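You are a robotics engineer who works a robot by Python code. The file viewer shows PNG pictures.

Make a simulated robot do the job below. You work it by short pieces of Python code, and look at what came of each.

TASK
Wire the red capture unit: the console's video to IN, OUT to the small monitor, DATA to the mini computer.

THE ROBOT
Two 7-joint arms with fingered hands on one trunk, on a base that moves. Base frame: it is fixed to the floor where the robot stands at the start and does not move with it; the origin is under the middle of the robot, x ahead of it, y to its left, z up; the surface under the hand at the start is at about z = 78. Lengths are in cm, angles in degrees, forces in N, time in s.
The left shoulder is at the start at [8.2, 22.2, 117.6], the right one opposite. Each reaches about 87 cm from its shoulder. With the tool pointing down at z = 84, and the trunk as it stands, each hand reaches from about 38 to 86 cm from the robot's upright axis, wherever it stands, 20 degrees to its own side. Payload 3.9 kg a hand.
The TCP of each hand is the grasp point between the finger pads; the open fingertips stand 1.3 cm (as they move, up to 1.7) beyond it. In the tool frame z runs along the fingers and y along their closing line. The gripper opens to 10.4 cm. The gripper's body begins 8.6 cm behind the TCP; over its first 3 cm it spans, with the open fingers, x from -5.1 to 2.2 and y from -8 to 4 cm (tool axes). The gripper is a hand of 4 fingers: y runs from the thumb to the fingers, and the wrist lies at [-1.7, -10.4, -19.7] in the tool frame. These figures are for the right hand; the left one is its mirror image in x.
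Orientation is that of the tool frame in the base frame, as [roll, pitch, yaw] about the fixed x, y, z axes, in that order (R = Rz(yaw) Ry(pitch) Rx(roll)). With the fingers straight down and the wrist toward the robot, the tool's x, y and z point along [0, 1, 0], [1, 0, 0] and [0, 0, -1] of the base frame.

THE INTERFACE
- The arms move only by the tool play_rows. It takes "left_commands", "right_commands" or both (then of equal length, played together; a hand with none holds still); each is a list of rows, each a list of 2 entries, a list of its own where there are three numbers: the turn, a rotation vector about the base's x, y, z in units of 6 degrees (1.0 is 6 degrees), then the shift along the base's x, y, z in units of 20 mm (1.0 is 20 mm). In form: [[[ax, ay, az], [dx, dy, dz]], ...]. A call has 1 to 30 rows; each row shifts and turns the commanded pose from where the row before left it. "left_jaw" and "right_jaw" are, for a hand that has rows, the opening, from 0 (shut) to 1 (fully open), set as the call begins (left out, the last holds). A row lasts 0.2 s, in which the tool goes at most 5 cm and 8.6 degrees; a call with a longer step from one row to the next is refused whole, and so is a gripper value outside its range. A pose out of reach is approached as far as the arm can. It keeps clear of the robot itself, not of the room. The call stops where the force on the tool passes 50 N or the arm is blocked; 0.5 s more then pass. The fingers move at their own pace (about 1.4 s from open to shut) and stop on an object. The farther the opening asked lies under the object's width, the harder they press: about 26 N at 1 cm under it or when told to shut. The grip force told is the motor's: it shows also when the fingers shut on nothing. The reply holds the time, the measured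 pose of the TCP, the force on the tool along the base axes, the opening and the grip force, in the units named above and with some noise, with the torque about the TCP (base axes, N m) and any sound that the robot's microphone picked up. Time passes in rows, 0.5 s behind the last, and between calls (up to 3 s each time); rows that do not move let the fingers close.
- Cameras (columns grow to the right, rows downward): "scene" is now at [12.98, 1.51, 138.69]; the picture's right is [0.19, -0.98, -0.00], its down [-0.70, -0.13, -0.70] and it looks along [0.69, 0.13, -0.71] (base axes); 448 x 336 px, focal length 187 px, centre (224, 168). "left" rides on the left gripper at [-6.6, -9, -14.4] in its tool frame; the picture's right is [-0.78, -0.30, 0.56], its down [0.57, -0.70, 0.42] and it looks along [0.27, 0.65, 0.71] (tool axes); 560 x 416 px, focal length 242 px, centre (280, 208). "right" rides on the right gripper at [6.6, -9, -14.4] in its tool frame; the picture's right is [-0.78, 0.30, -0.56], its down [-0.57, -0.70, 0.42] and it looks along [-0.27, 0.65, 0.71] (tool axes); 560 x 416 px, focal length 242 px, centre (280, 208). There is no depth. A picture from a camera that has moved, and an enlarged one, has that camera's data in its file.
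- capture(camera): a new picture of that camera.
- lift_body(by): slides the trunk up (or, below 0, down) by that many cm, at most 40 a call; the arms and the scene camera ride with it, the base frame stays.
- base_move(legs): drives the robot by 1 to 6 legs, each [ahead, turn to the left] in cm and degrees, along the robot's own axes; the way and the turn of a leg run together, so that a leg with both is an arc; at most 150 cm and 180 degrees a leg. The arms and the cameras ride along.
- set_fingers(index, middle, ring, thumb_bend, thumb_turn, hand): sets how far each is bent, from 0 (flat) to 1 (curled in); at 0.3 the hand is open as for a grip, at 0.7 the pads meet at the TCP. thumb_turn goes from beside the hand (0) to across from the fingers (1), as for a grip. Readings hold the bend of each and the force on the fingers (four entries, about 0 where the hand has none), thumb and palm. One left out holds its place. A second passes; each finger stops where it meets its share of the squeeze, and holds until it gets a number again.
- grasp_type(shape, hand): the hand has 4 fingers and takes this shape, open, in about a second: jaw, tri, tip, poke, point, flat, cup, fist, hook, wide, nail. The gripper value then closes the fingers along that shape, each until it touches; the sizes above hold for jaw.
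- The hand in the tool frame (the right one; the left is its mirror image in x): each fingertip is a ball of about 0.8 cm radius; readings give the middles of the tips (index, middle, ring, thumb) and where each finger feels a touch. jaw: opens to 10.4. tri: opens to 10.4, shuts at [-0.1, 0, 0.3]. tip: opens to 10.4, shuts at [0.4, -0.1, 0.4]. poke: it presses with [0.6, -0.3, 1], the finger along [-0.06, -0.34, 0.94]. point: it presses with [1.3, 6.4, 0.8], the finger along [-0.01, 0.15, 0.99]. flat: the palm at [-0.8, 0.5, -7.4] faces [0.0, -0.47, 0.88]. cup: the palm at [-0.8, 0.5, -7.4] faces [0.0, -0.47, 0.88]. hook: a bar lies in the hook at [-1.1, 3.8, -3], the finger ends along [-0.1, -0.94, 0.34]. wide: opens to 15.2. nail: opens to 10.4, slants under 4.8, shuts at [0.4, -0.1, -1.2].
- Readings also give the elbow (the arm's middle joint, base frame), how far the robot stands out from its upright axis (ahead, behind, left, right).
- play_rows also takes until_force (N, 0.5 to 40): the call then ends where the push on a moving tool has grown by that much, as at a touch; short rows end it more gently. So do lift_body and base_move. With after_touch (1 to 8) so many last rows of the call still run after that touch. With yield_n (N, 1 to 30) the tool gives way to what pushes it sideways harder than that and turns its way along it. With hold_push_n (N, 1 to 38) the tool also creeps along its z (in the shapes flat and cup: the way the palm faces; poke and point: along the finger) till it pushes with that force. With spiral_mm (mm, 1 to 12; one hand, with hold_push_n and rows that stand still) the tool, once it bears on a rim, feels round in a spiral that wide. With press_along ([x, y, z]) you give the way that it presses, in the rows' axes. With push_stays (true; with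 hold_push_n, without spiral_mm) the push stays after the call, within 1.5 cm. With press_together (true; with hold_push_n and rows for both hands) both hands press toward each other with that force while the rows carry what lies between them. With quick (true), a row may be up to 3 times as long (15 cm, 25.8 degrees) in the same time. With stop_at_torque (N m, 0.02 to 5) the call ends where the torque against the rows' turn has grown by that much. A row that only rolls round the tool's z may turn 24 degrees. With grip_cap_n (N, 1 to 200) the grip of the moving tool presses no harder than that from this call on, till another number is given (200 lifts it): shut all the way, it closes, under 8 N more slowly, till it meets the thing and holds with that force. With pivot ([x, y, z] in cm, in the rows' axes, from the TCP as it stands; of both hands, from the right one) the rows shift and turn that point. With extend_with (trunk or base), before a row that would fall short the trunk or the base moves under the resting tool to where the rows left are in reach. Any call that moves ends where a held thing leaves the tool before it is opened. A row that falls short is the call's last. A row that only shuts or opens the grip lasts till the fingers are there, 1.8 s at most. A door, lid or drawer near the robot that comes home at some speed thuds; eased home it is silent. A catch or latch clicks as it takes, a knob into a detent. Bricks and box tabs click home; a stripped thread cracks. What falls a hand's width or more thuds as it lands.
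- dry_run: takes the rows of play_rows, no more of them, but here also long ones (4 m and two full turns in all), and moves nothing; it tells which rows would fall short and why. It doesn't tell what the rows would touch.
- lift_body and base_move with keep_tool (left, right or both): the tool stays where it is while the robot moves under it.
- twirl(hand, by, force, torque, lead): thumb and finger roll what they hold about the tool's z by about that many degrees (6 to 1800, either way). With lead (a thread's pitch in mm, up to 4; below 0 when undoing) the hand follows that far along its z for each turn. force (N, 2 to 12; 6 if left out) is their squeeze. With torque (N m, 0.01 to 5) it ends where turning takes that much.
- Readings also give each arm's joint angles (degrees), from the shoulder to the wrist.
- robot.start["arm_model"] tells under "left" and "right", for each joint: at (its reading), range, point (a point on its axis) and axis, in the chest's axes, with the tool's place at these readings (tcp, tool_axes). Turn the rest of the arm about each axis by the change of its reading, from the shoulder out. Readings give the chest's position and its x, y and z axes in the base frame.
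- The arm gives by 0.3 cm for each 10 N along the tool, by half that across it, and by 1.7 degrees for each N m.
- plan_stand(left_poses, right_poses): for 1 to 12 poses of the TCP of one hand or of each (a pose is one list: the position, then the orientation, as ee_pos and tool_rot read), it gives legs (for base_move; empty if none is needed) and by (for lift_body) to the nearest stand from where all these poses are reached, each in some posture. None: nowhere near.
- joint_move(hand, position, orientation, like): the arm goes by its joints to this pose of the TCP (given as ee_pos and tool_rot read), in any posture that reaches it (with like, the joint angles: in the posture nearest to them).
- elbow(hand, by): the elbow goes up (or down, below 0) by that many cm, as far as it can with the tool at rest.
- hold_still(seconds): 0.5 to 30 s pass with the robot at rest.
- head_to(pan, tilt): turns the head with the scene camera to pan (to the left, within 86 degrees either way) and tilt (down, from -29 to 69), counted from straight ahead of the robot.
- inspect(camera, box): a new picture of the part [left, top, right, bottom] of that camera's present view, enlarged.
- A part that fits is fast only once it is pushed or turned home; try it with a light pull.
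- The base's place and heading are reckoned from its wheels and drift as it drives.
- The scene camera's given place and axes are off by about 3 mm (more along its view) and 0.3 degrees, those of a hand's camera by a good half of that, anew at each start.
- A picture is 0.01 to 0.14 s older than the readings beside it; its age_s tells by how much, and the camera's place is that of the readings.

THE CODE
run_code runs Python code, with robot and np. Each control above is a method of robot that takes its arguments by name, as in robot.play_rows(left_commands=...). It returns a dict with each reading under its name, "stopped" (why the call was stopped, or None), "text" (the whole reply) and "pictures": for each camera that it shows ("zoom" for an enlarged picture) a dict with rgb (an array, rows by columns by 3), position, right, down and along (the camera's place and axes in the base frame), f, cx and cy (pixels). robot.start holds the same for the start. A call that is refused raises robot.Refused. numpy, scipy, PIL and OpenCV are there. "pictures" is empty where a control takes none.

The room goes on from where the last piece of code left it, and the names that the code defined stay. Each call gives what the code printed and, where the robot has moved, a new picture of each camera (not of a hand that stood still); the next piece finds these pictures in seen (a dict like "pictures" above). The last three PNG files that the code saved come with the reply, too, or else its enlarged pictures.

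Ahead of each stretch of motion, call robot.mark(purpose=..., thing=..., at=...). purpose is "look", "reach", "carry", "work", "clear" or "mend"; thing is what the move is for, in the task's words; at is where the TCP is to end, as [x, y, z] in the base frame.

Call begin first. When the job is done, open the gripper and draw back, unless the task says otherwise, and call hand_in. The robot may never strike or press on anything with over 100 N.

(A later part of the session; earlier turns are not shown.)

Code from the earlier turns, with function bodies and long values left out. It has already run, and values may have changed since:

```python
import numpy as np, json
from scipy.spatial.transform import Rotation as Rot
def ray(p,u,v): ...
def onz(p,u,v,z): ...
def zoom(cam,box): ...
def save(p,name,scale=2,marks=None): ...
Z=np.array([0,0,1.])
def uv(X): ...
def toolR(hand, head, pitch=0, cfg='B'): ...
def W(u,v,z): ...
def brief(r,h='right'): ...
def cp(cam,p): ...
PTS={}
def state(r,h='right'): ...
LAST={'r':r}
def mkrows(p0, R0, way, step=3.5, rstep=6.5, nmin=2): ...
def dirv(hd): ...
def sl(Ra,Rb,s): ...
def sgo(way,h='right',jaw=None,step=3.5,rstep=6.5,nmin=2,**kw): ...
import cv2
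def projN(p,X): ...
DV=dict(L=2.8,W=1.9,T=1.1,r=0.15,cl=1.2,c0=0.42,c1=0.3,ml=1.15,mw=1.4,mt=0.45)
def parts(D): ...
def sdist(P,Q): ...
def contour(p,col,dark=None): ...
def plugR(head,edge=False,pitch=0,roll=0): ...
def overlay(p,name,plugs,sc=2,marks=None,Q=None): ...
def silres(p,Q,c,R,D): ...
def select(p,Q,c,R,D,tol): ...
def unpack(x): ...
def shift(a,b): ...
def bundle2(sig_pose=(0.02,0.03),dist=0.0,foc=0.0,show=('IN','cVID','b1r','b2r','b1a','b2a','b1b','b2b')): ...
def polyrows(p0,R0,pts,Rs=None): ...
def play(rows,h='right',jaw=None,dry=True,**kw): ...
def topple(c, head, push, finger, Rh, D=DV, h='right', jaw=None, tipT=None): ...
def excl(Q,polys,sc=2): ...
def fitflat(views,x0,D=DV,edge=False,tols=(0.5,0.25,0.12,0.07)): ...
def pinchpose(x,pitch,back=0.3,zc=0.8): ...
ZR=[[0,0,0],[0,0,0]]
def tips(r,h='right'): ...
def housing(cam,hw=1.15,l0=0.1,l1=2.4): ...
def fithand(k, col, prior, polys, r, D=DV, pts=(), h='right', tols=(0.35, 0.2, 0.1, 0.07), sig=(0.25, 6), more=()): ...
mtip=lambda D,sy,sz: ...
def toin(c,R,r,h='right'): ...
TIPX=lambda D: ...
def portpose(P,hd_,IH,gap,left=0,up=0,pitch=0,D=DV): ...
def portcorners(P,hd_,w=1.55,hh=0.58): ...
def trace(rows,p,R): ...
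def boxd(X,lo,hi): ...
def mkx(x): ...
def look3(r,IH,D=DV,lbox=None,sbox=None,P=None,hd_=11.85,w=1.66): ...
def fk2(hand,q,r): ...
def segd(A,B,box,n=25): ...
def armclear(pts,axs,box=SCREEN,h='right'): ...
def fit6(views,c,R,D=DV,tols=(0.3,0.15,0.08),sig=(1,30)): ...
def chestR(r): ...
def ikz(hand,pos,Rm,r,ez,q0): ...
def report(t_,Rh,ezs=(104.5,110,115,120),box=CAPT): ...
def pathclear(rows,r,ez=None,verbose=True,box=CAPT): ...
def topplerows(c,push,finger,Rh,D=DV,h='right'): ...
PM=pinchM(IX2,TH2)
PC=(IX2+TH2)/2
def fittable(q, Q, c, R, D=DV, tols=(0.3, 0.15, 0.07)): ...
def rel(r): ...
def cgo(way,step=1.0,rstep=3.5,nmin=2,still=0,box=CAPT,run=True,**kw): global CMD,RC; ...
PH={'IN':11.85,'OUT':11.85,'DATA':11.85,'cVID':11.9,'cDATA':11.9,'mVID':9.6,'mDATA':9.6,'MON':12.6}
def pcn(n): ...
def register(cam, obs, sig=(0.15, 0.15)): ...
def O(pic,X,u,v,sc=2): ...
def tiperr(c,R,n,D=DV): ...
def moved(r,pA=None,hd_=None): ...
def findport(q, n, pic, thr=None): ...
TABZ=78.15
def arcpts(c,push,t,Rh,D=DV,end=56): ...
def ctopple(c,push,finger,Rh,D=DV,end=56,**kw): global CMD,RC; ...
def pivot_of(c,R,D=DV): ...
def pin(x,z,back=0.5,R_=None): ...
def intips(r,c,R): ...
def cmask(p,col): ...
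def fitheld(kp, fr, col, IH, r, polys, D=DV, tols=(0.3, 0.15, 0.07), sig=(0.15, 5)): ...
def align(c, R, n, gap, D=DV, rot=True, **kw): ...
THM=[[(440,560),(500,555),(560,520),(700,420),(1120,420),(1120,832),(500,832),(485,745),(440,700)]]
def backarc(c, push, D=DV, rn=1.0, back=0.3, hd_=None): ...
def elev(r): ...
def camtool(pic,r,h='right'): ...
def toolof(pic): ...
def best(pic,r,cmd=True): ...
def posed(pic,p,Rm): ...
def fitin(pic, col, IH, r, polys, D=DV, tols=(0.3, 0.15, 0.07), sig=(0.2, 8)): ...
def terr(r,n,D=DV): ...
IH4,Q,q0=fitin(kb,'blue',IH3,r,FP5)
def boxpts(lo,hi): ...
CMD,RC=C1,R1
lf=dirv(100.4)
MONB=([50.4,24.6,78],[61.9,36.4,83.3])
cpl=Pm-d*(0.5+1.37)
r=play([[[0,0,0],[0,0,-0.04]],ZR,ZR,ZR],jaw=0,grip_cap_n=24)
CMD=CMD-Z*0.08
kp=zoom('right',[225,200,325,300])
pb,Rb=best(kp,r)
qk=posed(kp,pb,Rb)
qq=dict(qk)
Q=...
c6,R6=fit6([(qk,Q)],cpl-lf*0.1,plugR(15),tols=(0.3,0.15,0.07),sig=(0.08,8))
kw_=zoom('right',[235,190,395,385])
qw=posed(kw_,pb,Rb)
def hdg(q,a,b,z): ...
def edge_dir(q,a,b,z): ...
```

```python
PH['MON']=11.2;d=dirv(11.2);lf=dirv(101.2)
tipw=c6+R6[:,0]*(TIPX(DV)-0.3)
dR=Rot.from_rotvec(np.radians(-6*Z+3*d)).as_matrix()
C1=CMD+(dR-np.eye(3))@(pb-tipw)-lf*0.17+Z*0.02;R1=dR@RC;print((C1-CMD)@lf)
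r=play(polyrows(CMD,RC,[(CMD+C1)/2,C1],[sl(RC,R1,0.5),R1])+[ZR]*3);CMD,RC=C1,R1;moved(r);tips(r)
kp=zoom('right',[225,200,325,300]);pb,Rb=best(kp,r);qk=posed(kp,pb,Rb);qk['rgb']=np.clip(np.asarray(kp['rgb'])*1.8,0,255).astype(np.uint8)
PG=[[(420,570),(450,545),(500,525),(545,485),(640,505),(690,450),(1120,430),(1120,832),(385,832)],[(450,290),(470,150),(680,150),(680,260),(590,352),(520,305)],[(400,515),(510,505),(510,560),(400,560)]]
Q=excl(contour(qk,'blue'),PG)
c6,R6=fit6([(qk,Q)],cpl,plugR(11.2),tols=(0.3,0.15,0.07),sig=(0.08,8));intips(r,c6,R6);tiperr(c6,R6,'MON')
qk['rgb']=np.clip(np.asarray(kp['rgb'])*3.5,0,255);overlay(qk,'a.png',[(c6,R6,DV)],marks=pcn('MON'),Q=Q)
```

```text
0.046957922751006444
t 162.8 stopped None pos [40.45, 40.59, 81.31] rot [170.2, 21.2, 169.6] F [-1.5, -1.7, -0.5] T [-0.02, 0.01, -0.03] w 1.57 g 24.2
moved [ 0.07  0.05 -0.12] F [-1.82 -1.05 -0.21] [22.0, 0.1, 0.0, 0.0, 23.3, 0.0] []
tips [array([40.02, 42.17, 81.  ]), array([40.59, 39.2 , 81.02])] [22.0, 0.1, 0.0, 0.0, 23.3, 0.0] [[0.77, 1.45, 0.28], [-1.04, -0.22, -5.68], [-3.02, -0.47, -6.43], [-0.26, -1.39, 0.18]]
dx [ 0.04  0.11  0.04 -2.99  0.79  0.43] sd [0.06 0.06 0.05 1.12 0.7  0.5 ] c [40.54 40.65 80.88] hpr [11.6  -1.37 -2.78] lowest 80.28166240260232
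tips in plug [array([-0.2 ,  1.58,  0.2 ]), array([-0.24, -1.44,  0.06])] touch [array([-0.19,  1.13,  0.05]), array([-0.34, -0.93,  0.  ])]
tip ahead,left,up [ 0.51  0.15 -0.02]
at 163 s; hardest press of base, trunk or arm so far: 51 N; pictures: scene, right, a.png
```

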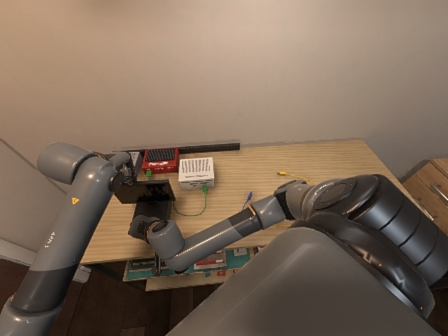

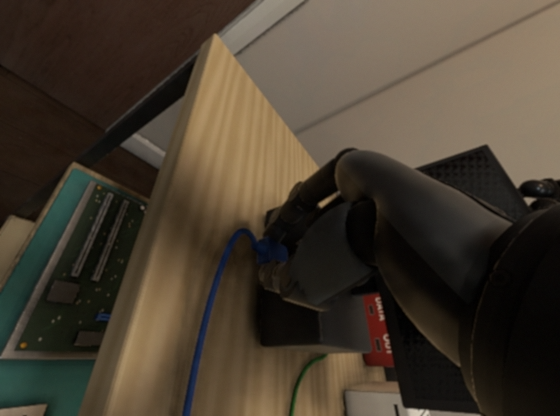

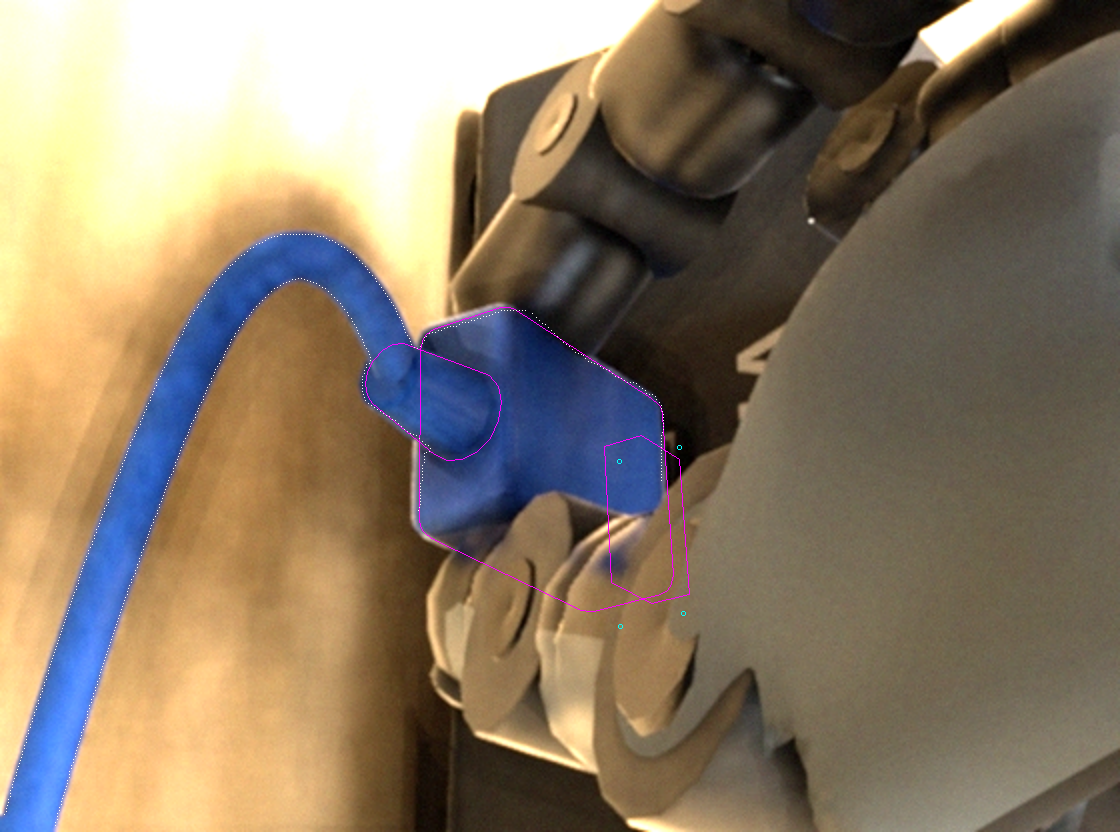

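```python
pA=state(r)[0].copy();C1=CMD-lf*0.05
robot.mark(purpose='work',thing="blue cable into the monitor's VIDEO port",at=list(CMD+d*0.9))
pts=[C1+d*a for a in 0.14*np.arange(1,12)]
r=play(polyrows(CMD,RC,pts),until_force=16)
CMD=pts[-1] if not r['stopped'] else C1+d*((state(r)[0]-C1)@d)
moved(r);tips(r);brief(r,'left')
kz=zoom('right',[245,225,305,285]);kz['rgb']=np.clip(np.asarray(kz['rgb'])*3.0,0,255);save(kz,'b.png',2)
```

```text
t 165.2 stopped None pos [41.15, 40.83, 81.4] rot [170.2, 20.7, 170.1] F [-15.4, -2.5, 0.2] T [-0.01, 0.08, 0.03] w 1.48 g 24.1
moved [0.73 0.1  0.09] F [-15.59   0.54   0.2 ] [22.7, 0.1, 0.1, 0.0, 23.2, 0.1] ['heard: snap']
tips [array([40.7 , 42.41, 81.1 ]), array([41.01, 39.41, 80.83])] [22.7, 0.1, 0.1, 0.0, 23.2, 0.1] [[0.77, 1.45, 0.28], [-1.04, -0.22, -5.68], [-3.01, -0.41, -6.35], [0.1, -1.5, 0.32]]
t 165.2 stopped None pos [48.77, 43.81, 99.05] rot [179.5, 0.0, 100.7] F [-0.9, 0.2, 14.3] T [0.0, 0.06, 0.11] w 0.0 g 25.9
at 165 s; hardest press of base, trunk or arm so far: 51 N; pictures: scene, right, b.png
```

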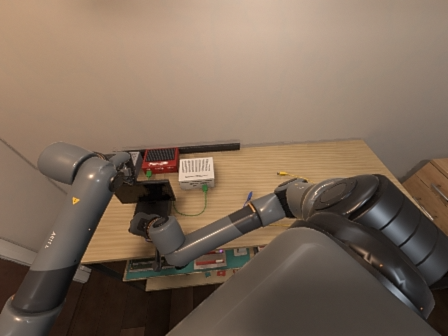

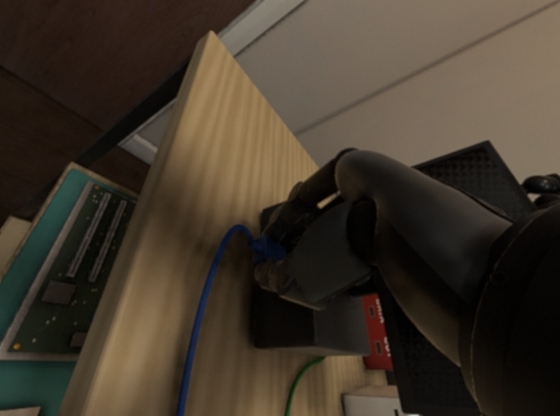

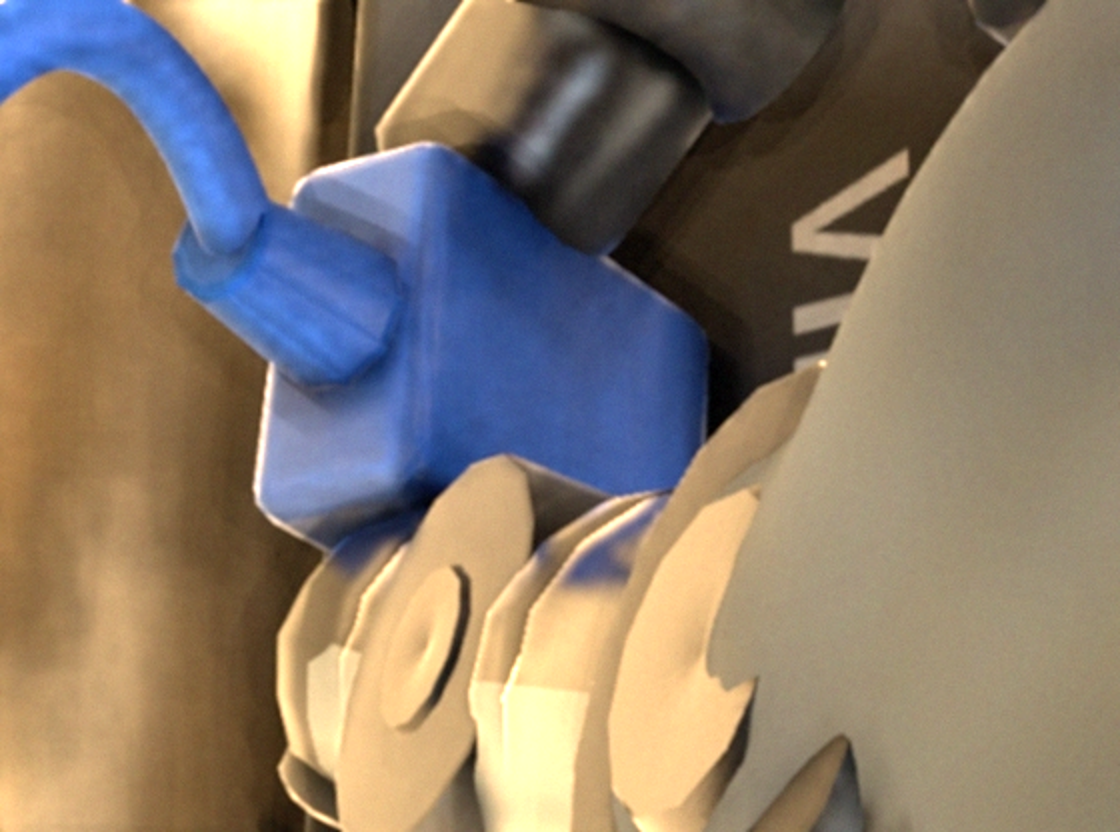

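```python
pts=[CMD-d*a for a in (0.45,0.9,1.2,1.4)]
r=play(polyrows(CMD,RC,pts)+[ZR]*3);CMD=pts[-1];moved(r);tips(r)
kz=zoom('right',[245,225,305,285]);kz['rgb']=np.clip(np.asarray(kz['rgb'])*3.0,0,255);save(kz,'b.png',2)
```

```text
t 166.7 stopped None pos [40.87, 40.47, 81.3] rot [170.0, 21.4, 169.4] F [3.2, 1.7, -0.7] T [0.06, -0.01, -0.03] w 1.41 g 24.0
moved [ 0.39 -0.2  -0.01] F [ 3.36  0.16 -0.15] [21.7, 0.1, 0.1, 0.1, 21.5, 0.0] []
tips [array([40.4 , 41.99, 80.76]), array([41.06, 39.03, 80.93])] [21.7, 0.1, 0.1, 0.1, 21.5, 0.0] [[0.89, 1.35, 0.47], [-1.04, -0.22, -5.68], [-3.01, -0.41, -6.35], [-0.29, -1.45, 0.26]]
at 167 s; hardest press of base, trunk or arm so far: 51 N; pictures: scene, b.png
```

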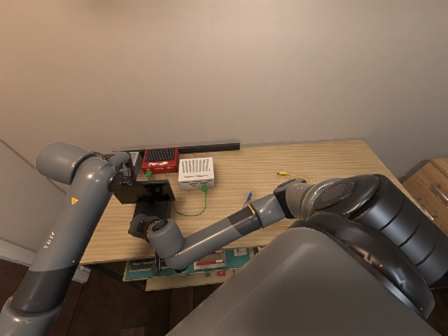

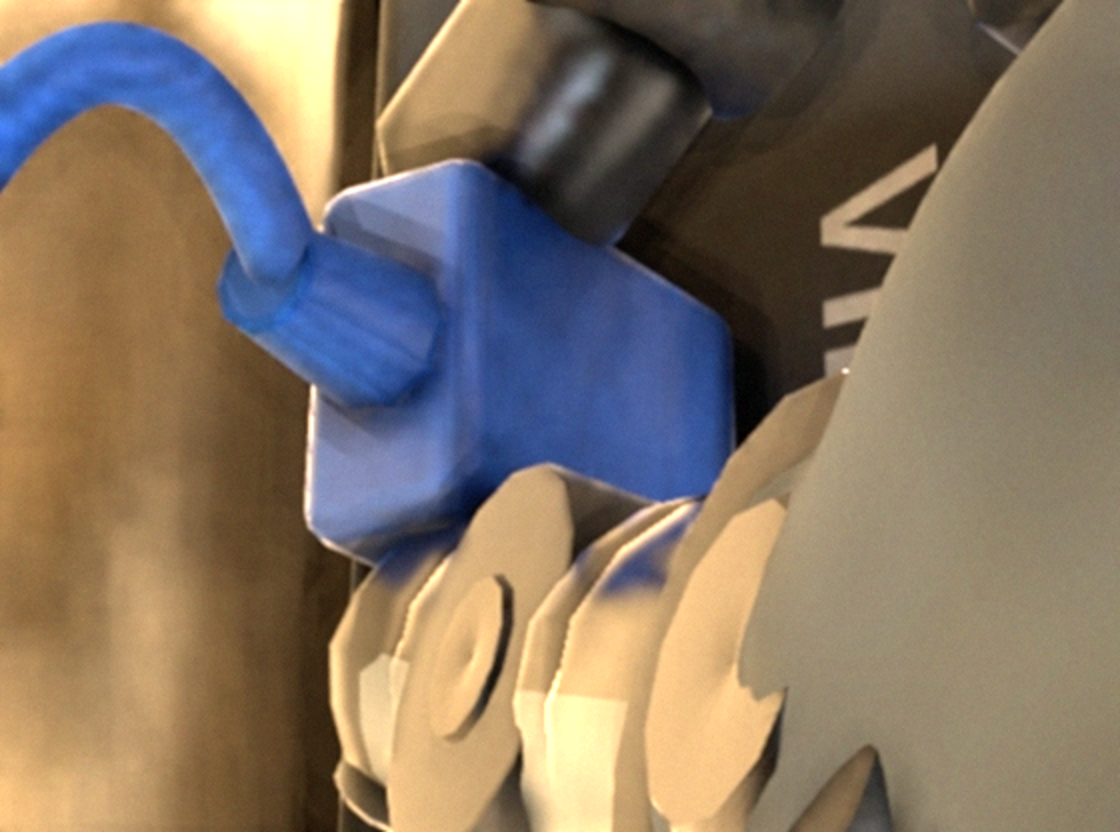

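```python
zs=zoom('scene',[222,178,278,220]);qs=cp('scene',zs);save(zs,'s.png',2)
pl=robot.capture(camera='left')['pictures']['left'];save(pl,'l.png',2)
Qb=contour(zs,'blue');print(uv(onz(qs,*Qb[np.argmin(Qb[:,1])],79.5)))
```

```text
[61.02 -8.29 79.5 ]
at 167 s; hardest press of base, trunk or arm so far: 51 N; pictures: s.png, l.png
```

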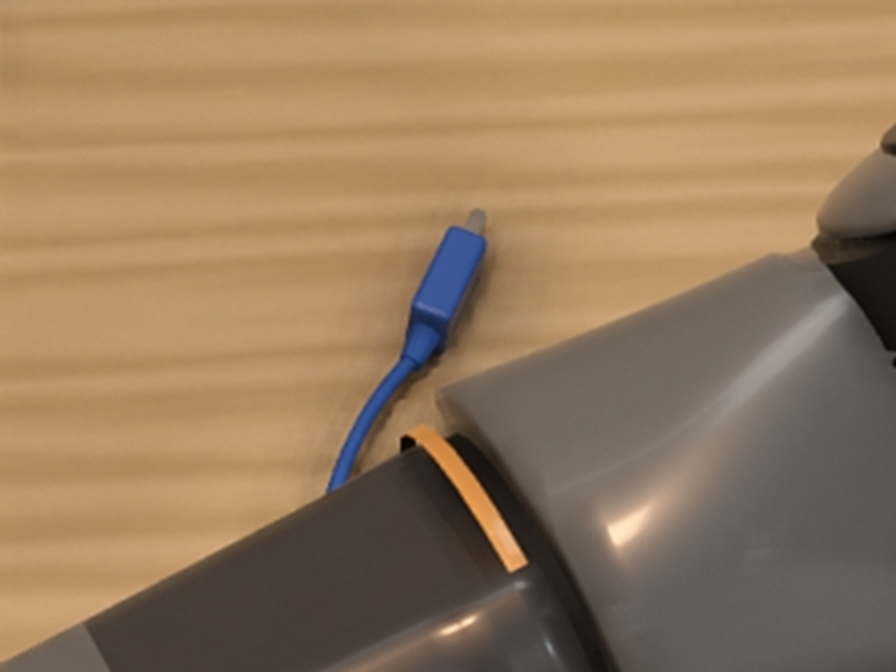

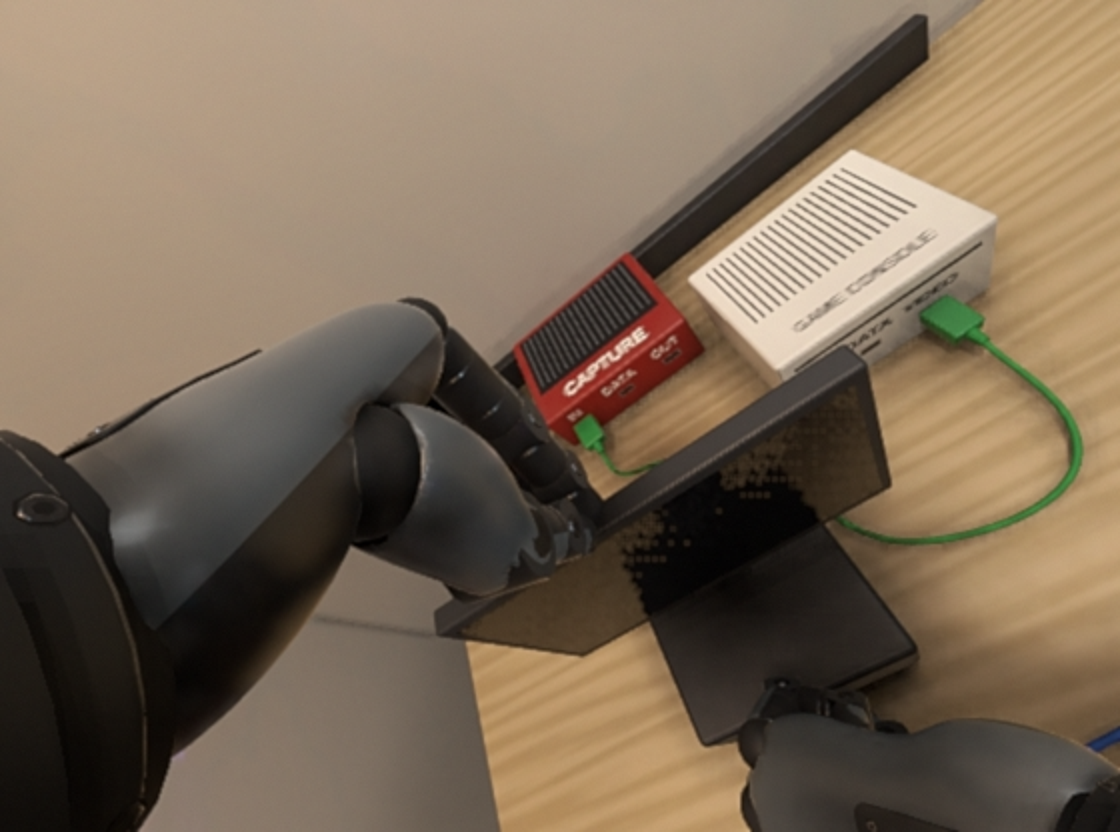

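```python
xb1,(cb1,Rb1,_)=fitflat([(qs,Qb)],[*W(59.6,-7.7,0)[:2],-12],DV,edge=True);overlay(qs,'s.png',[(cb1,Rb1,DV)])
q0=posed(kp,np.zeros(3),np.eye(3))
def onx(q,u,v_,x):
    dd=ray(q,u,v_);dd=dd[-1] if isinstance(dd,tuple) else dd;o=np.array(q['position']);return o+dd*(x-o[0])/dd[0]
for x in (0.3,0.7):
    print(x,'IP',onx(q0,512/2,612/2,x),'MCP',onx(q0,660/2,680/2,x))
    print(' IP rim',onx(q0,475/2,730/2,x),onx(q0,555/2,495/2,x),' MCP rim',onx(q0,640/2,810/2,x),onx(q0,720/2,450/2,x))
qw0=posed(kw_,np.zeros(3),np.eye(3))
for x in (0.7,-1.0): print('thumb base',x,[onx(qw0,a/2,b/2,x) for a,b in ((425,460),(600,515),(650,480),(560,485))])
print(IH4[1].round(2), Rb.T@R6)
```

```text
fit [ 59.62   5.71 -20.07] sd 0.030 64
0.3 IP [ 0.3  -1.97 -0.58] MCP [ 0.3  -3.18 -3.23]
 IP rim [ 0.3  -3.02 -0.7 ] [ 0.3  -0.84 -0.57]  MCP rim [ 0.3  -4.15 -3.48] [ 0.3  -1.26 -3.07]
0.7 IP [ 0.7  -2.43 -1.47] MCP [ 0.7  -3.57 -3.95]
 IP rim [ 0.7  -3.42 -1.59] [ 0.7  -1.38 -1.46]  MCP rim [ 0.7  -4.47 -4.19] [ 0.7  -1.77 -3.8 ]
thumb base 0.7 [array([ 0.7 , -4.48, -4.08]), array([ 0.7 , -5.53, -7.3 ]), array([ 0.7 , -5.3 , -7.85]), array([ 0.7 , -5.16, -6.66])]
thumb base -1.0 [array([-1.  , -3.11, -1.05]), array([-1.  , -4.47, -5.22]), array([-1.  , -4.17, -5.93]), array([-1.  , -3.99, -4.39])]
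[[-0.9   0.34 -0.27]
 [ 0.29  0.94  0.19]
 [ 0.31  0.09 -0.95]] [[-0.86  0.37 -0.37]
 [ 0.31  0.93  0.21]
 [ 0.42  0.07 -0.91]]
at 167 s; hardest press of base, trunk or arm so far: 51 N; pictures: s.png
```

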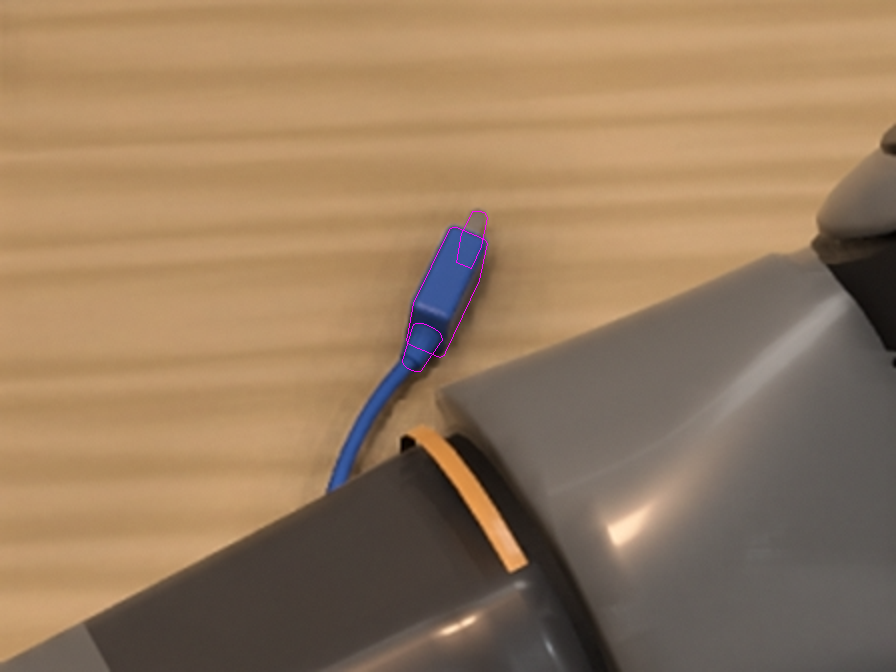

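```python
kl=zoom('left',[300,115,420,205]);ql=cp('left',kl)
zs2=zoom('scene',[150,148,210,193]);qs2=cp('scene',zs2)
mk_=np.concatenate([pcn('OUT'),pcn('DATA'),[W(u,20.6,85.1) for u in (65.9,72,77.8)]])
save(ql,'l.png',2,marks=mk_);save(qs2,'s.png',2,marks=mk_)
```

```text
at 167 s; hardest press of base, trunk or arm so far: 51 N; pictures: l.png, s.png
```

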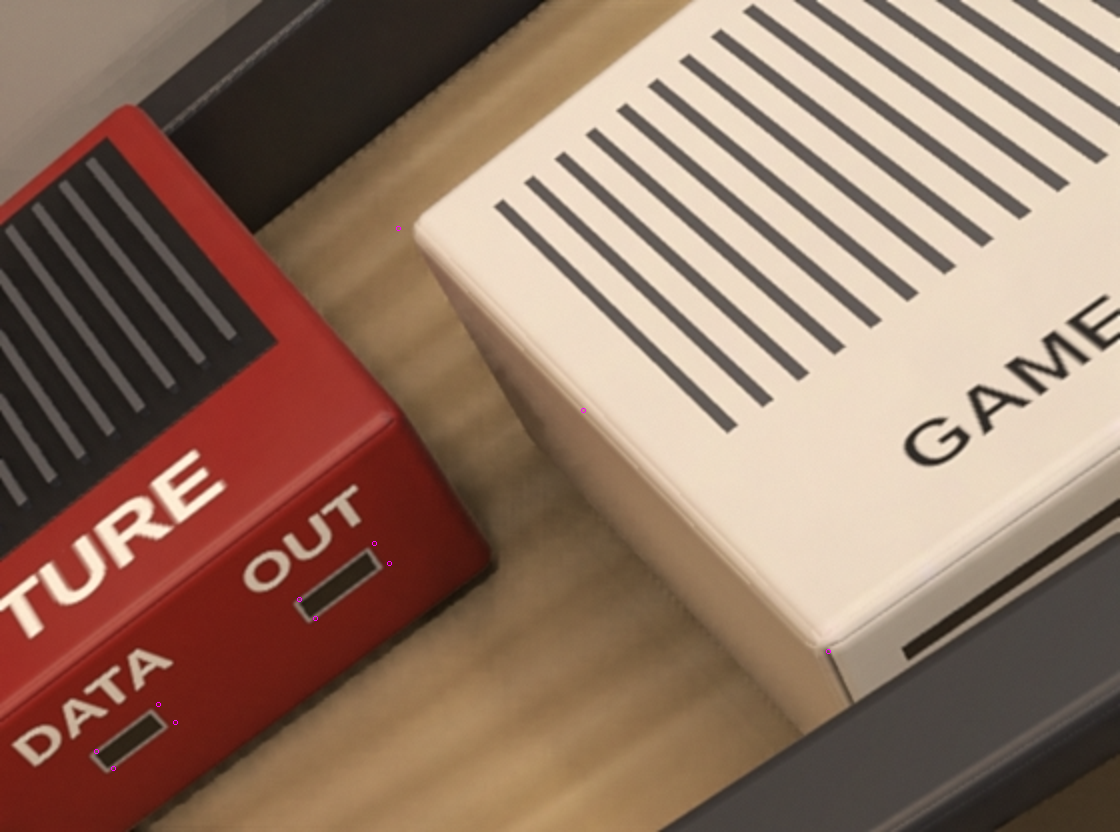

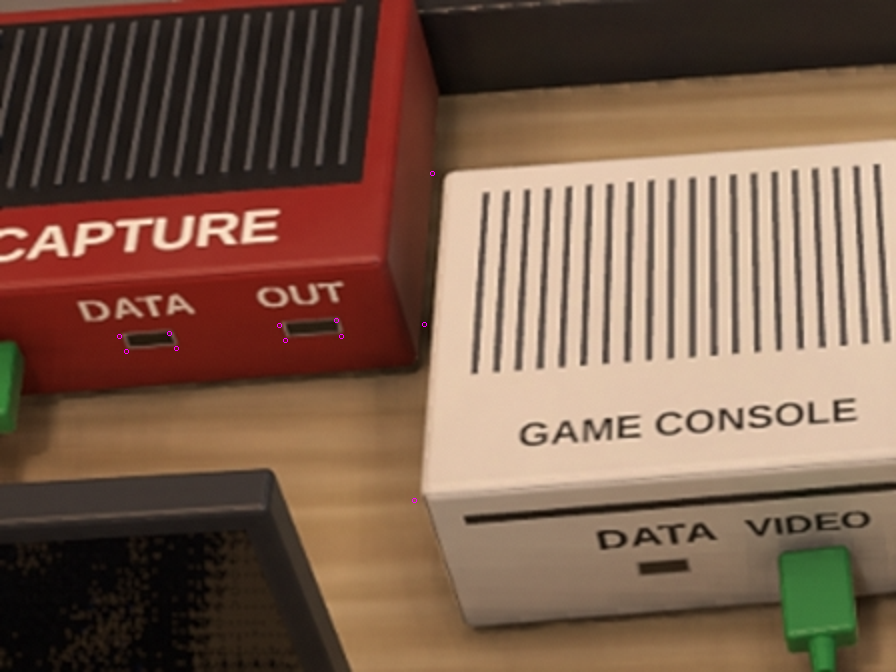

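```python
PM2=Rot.from_euler('z',-4.8,degrees=True).as_matrix()@PM
def handQ(head,pitch,roll=0): return Rot.from_rotvec(np.radians(-roll)*dirv(head)).as_matrix()@toolR('right',head,pitch)@PM2.T
THB=np.array([[-1,-3.15,-1.05],[0.7,-3.4,-1.6],[-1,-4.1,-4.0],[0.7,-4.5,-4.1],[-1,-4.5,-5.2],[0.7,-5.5,-7.3],[-1,-3.75,-3.0],[0.7,-4.1,-3.2]])
CONS2=([65.9,6.2,78],[77.8,20.35,85.1])
for pit in (10,15,20):
    Rh=handQ(11.85,pit,3)
    for gap in (0.95+1.5,0):
        t_=PTS['OUT']-dirv(11.85)*(1.37+0.45+gap)+Z*0.4-Rh@PC
        print(pit,gap,'thumb %.2f'%min(boxd(t_+Rh@h,*CONS2) for h in THB),end=' ');report(t_,Rh)
robot.mark(purpose='clear',thing="blue plug in the monitor",at=list(CMD-RC[:,2]*4))
pL,RLm=state(r,'left')
r=robot.play_rows(right_commands=[[[0,0,0],list(d*0.1)],ZR,ZR],left_commands=[[[0,0,0],[0,0,0.25]],[[0,0,0],[0,0,0.6]],[[0,0,0],[0,0,1.0]]],right_jaw=0.4,left_jaw=0.3);LAST['r']=r;brief(r);brief(r,'left');CMD=CMD+d*0.2
hb=xb1[2];Rh=handQ(hb,16,4);push=dirv(hb+90)
hov=arcpts(cb1,push,np.array([-0.02,-2.9,0.23]),Rh)[0]+Z*3.0
way=[(CMD-RC[:,2]*3.5,RC),(W(46,20,87),sl(RC,Rh,0.2)),(W(54,0,86.5),sl(RC,Rh,0.8)),(hov,Rh)]
o=cgo(way,step=3.4,rstep=6.5,box=MONB,run=False)
rowsR=mkrows(CMD,RC,way,3.4,6.5);pL,RLm=state(r,'left')
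rowsL=mkrows(pL,RLm,[(pL+Z*4,RLm),(W(47,52,113),RLm)],2.8,6.5);rowsL=rowsL+[ZR]*(len(rowsR)-len(rowsL))
t=robot.dry_run(right_commands=rowsR,left_commands=rowsL)['text'];print(t.split('\n')[0],len(rowsR),len(rowsL))
if t.startswith('every') and o[:,[3,5,6,7]].min()>2 and r['right_width']>2.2:
    robot.mark(purpose='reach',thing='blue video cable, other plug',at=list(hov))
    r=robot.play_rows(right_commands=rowsR,left_commands=rowsL);LAST['r']=r;brief(r);brief(r,'left');CMD,RC=hov,Rh;print(r['right_elbow'])
```

```text
10 2.45 thumb 0.81 cam 1.5 knuckle 1.7 | ez 105(e0.0): [1.4 0.8 3.3] ez 110(e0.0): [2.1 1.7 3.5] ez 115(e0.0): [3.4 3.6 4. ] ez 120(e0.0): [5.7 6.9 4.9] 
10 0 thumb 0.76 cam 3.2 knuckle 0.8 | ez 105(e0.0): [3.2 3.1 5.3] ez 110(e0.0): [3.4 2.9 5.4] ez 115(e0.0): [4.2 3.5 5.7] ez 120(e0.0): [6.2 6.4 6.4] 
15 2.45 thumb 0.73 cam 1.1 knuckle 2.1 | ez 105(e0.0): [0.6 0.2 2. ] ez 110(e0.0): [2.1 2.5 2.5] ez 115(e0.0): [3.9 5.1 3.3] ez 120(e0.0): [6.4 8.7 4.5] 
15 0 thumb 0.68 cam 2.6 knuckle 1.0 | ez 105(e0.0): [1.7 1.7 3.8] ez 110(e0.0): [2.7 1.9 4.1] ez 115(e0.0): [4.4 4.4 4.7] ez 120(e0.0): [7.3 8.8 6.1] 
20 2.45 thumb 0.70 cam 1.1 knuckle 2.4 | ez 105(e0.0): [0.9 1.1 1.1] ez 110(e0.0): [2.7 3.7 2. ] ez 115(e0.0): [4.5 6.5 2.9] ez 120(e0.0): [6.9 9.8 3.4] 
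20 0 thumb 0.65 cam 1.9 knuckle 1.2 | ez 105(e0.0): [1.  0.3 2.5] ez 110(e0.0): [2.8 2.9 3.2] ez 115(e0.0): [4.9 5.9 4.2] ez 120(e0.0): [ 7.9 10.5  5.3] 
t 168.5 stopped None pos [40.75, 40.65, 81.34] rot [170.4, 21.3, 169.8] F [-0.2, 0.4, -0.2] T [-0.01, -0.02, -0.01] w 4.21 g 0.0
t 168.5 stopped None pos [48.74, 44.15, 101.86] rot [-179.8, 0.2, 100.4] F [0.7, 0.9, 0.0] T [0.02, 0.02, 0.01] w 2.88 g 0.0
min cam,knuckle,forearm,disc,wrist [21.48  2.76 17.86 21.74 12.24] 16
every row is in reach 16 16
t 172.0 stopped None pos [60.88, 6.51, 82.78] rot [177.6, 15.9, 143.0] F [-0.5, 0.1, 0.1] T [-0.01, 0.0, 0.04] w 4.2 g 0.0
t 172.0 stopped None pos [34.04, 60.94, 112.79] rot [-179.9, -0.2, 100.5] F [0.2, -0.2, 0.3] T [-0.03, 0.0, -0.02] w 2.88 g 0.1
[47.83, -24.74, 125.89]
at 172 s; hardest press of base, trunk or arm so far: 51 N; pictures: scene, right, left
```

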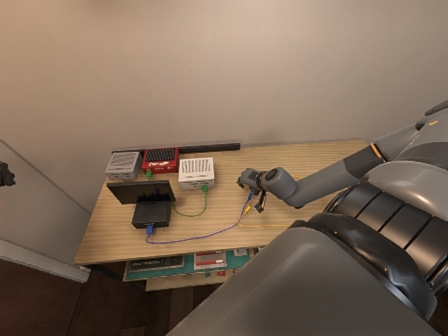

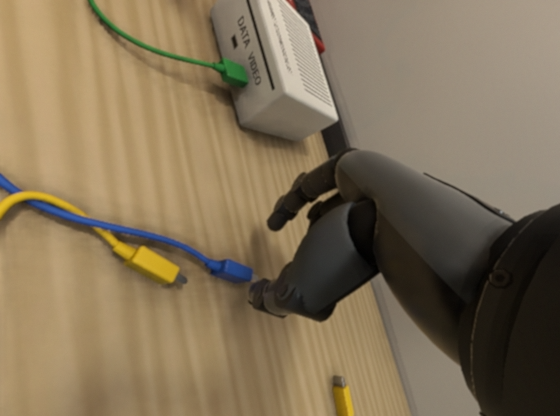

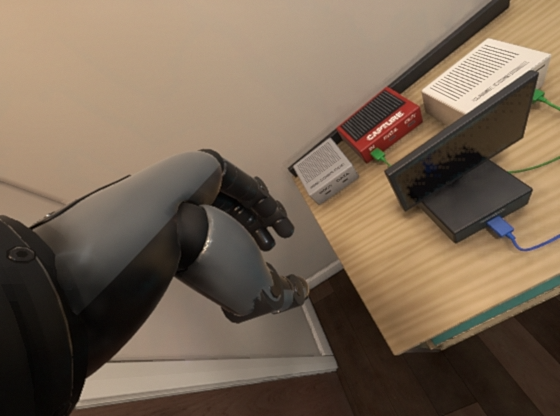

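```python
kp=zoom('right',[95,205,275,320]);pb,Rb=best(kp,r);qk=posed(kp,pb,Rb);Qk=contour(kp,'blue')
xb1,(cb1,Rb1,_)=fitflat([(qs,Qb),(qk,Qk)],xb1,DV,edge=True);fittable(qk,Qk,cb1,Rb1,tols=(0.15,0.07))
overlay(qk,'a.png',[(cb1,Rb1,DV)]);kpy,qky=kp,qk
kw_=zoom('right',[0,150,200,300]);save(kw_,'b.png',2)
zs=zoom('scene',[135,160,315,260]);save(zs,'s.png',2)
```

```text
fit [ 59.62   5.75 -20.8 ] sd 0.027 210
fit [ 59.6    5.78 -20.27  91.81] sd 0.023 159
at 172 s; hardest press of base, trunk or arm so far: 51 N; pictures: a.png, b.png, s.png
```

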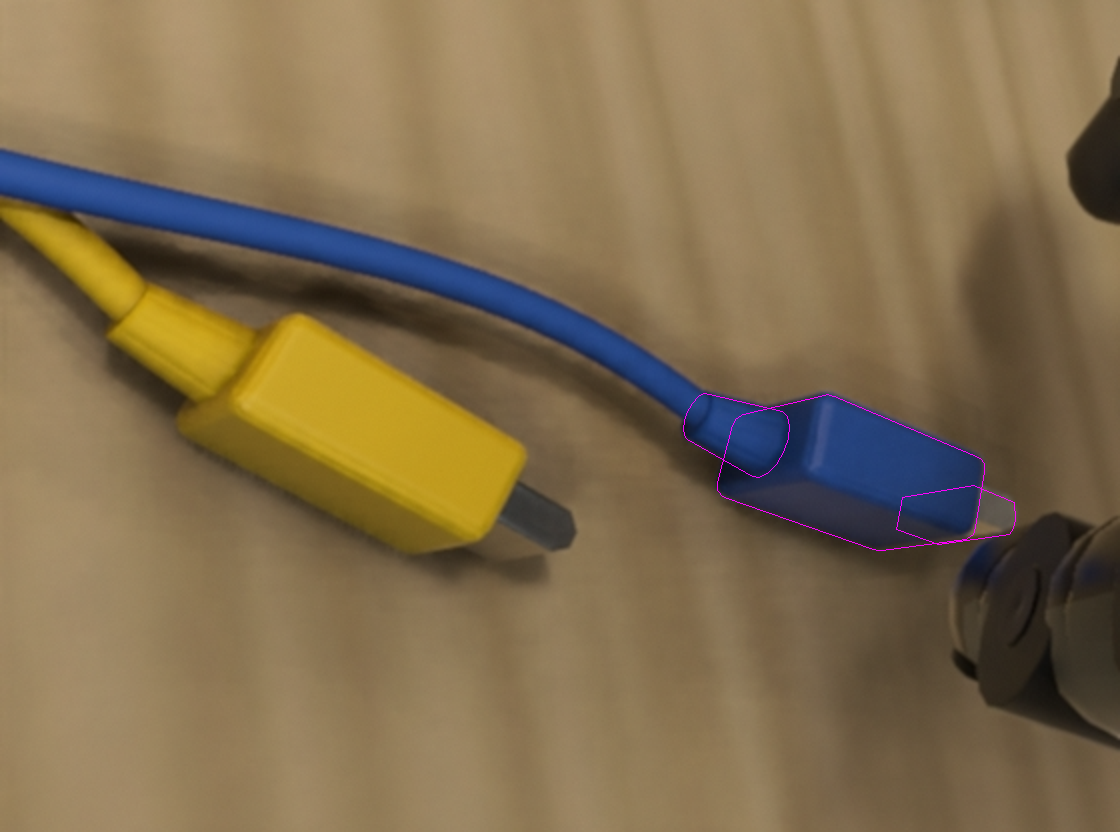

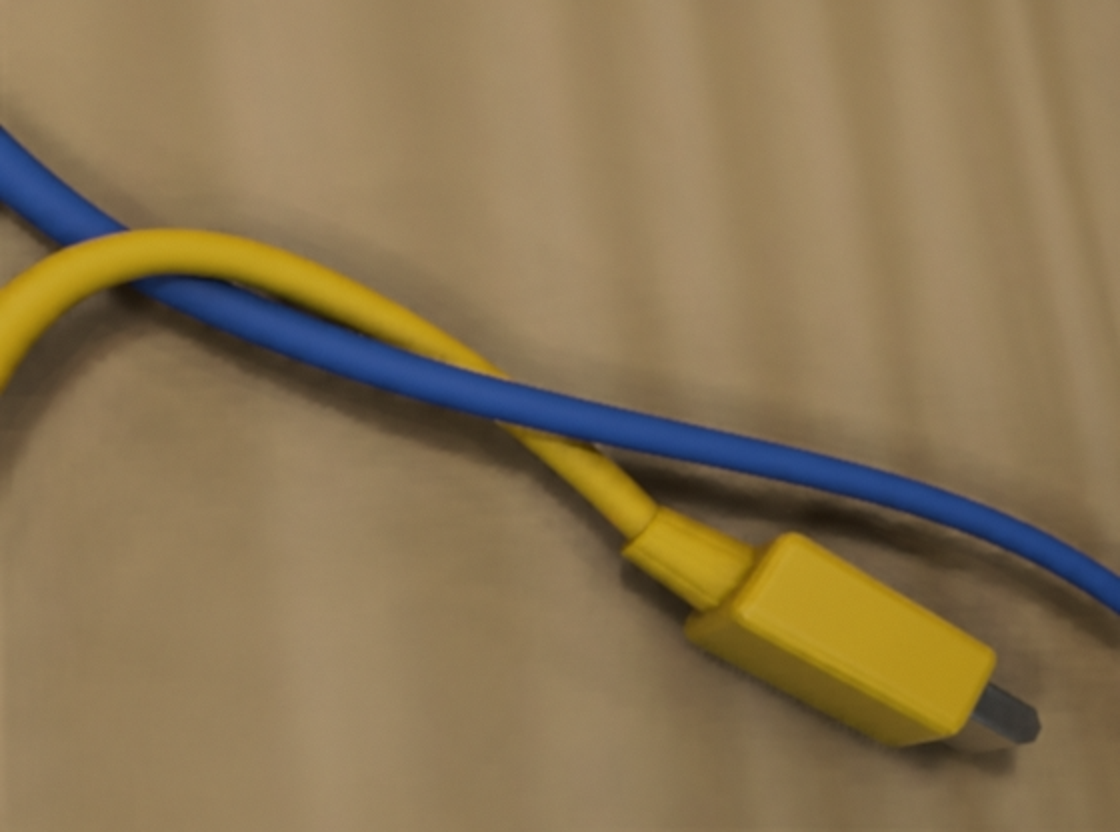

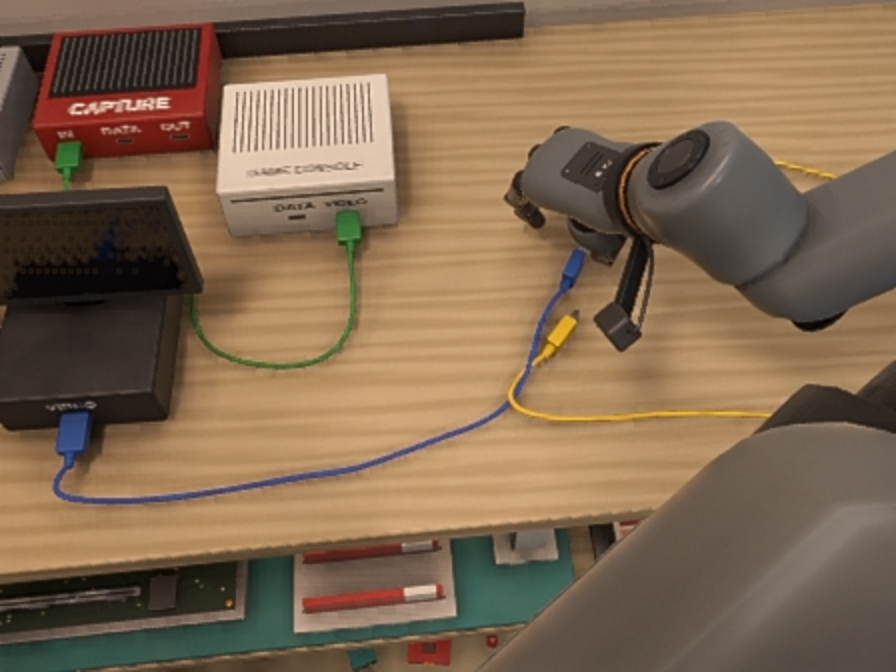

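```python
hb=xb1[2];d=dirv(hb);lf=dirv(hb+90);Rh=handQ(hb,11,4)
r=ctopple(cb1-d*0.1,lf,3,Rh,end=62,thing='blue video cable, other plug');tips(r)
kp=zoom('right',[200,200,330,320]);pb,Rb=best(kp,r);qk=posed(kp,pb,Rb);Qk=excl(contour(kp,'blue'),THM)
c0=np.array([*(cb1+lf*1.5)[:2],TABZ+0.53])
c5,R5=fittable(qk,Qk,c0,plugR(hb,roll=5));intips(r,c5,R5)
overlay(qk,'a.png',[(c5,R5,DV)],Q=Qk)
```

```text
[24.46 27.51 32.64 37.07 24.5 ]
t 173.9 stopped None pos [61.91, 9.2, 80.78] rot [179.1, 11.3, 142.5] F [0.2, 0.9, 0.1] T [-0.01, 0.0, 0.01] w 4.2 g 0.0
tips [array([62.91, 11.93, 80.25]), array([60.12,  6.77, 80.43])] [0.0, 0.0, 0.0, 0.0, 0.0, 0.1] [[0.96, 2.77, 0.39], [-1.15, -0.24, -4.6], [-2.98, -0.69, -5.35], [0.01, -3.02, 0.31]]
fit [ 60.03   6.97 -16.46  14.8 ] sd 0.030 184
tips in plug [array([ 1.35,  5.73, -0.13]), array([0.14, 0.23, 1.51])] touch []
at 174 s; hardest press of base, trunk or arm so far: 51 N; pictures: scene, right, a.png
```

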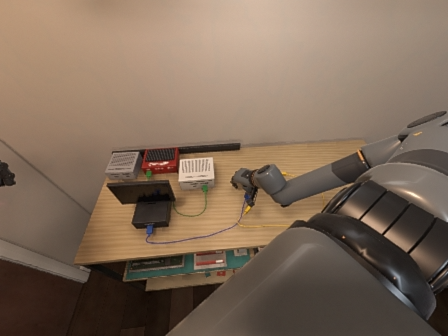

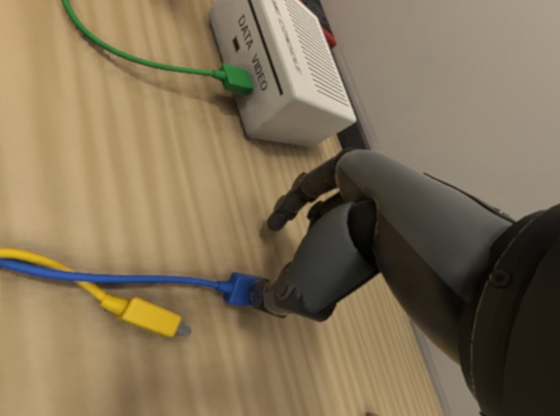

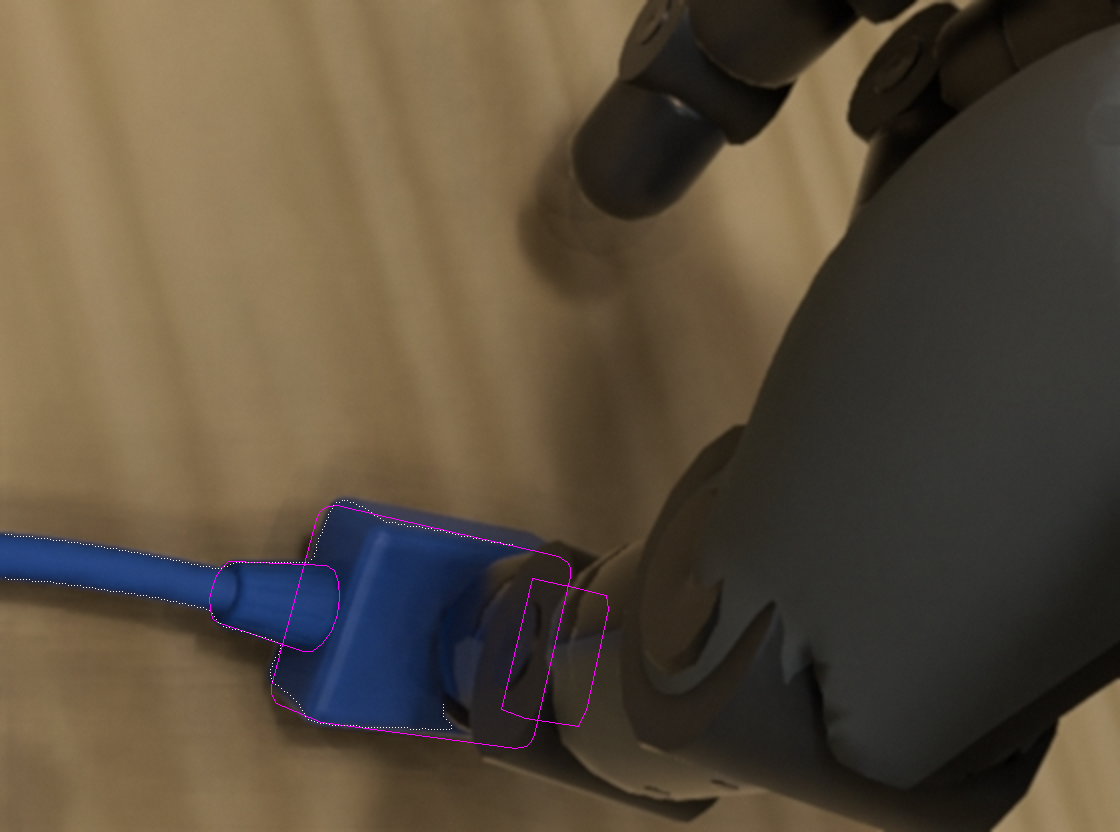

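```python
Qk=excl(contour(kp,'blue'),[[(440,620),(480,570),(540,540),(700,420),(1120,420),(1120,832),(470,832),(440,715)],[(365,500),(540,530),(540,555),(375,530)]])
c5,R5=fittable(qk,Qk,c5,plugR(-12,roll=24),tols=(0.25,0.15,0.07));intips(r,c5,R5);overlay(qk,'b.png',[(c5,R5,DV)],Q=Qk)
hb=Rot.from_matrix(R5).as_euler('ZYX',degrees=True)[0];d=dirv(hb);lf=dirv(hb+90);Rh=handQ(hb,11,4)
pv=pivot_of(c5,R5);tt=np.array(r['right_fingertips'][3]);th=pb+Rb@tt;print((th-pv)@d,(th-pv)@lf,th[2]-TABZ)
tp=[np.array([*(pv+lf*a-d*0.15)[:2],TABZ+b]) for a,b in ((0.75,2.22),(1.1,2.08),(1.12,1.92),(1.12,2.1),(1.12,2.55))]
Rs=[sl(RC,Rh,0.5),Rh,Rh,Rh,Rh];pts=[q-R_@tt+(CMD-pb) for q,R_ in zip(tp,Rs)]
r=play(polyrows(CMD,RC,pts,Rs));CMD,RC=pts[-1],Rh;tips(r)
kp=zoom('right',[200,200,330,320]);pb,Rb=best(kp,r);qk=posed(kp,pb,Rb)
c0=np.array([*(pv+lf*0.975)[:2],TABZ+0.53]);overlay(qk,'a.png',[(c0,plugR(hb),DV)])
```

```text
fit [ 59.99   7.05 -13.45  29.49] sd 0.016 156
tips in plug [array([ 1.7 ,  5.3 , -1.66]), array([0.2 , 0.45, 1.28])] touch []
0.14034602176733332 0.2563774601075237 2.2935498749733654
t 175.2 stopped None pos [61.45, 10.14, 81.03] rot [179.2, 11.4, 149.4] F [0.9, -0.1, 0.1] T [0.0, 0.01, 0.03] w 4.2 g 0.0
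tips [array([62.11, 12.97, 80.5 ]), array([59.97,  7.51, 80.68])] [0.0, 0.1, 0.0, 0.1, 0.0, 0.0] [[0.96, 2.77, 0.39], [-1.15, -0.24, -4.6], [-2.98, -0.69, -5.35], [0.01, -3.02, 0.31]]
at 175 s; hardest press of base, trunk or arm so far: 51 N; pictures: scene, right, b.png, a.png
```

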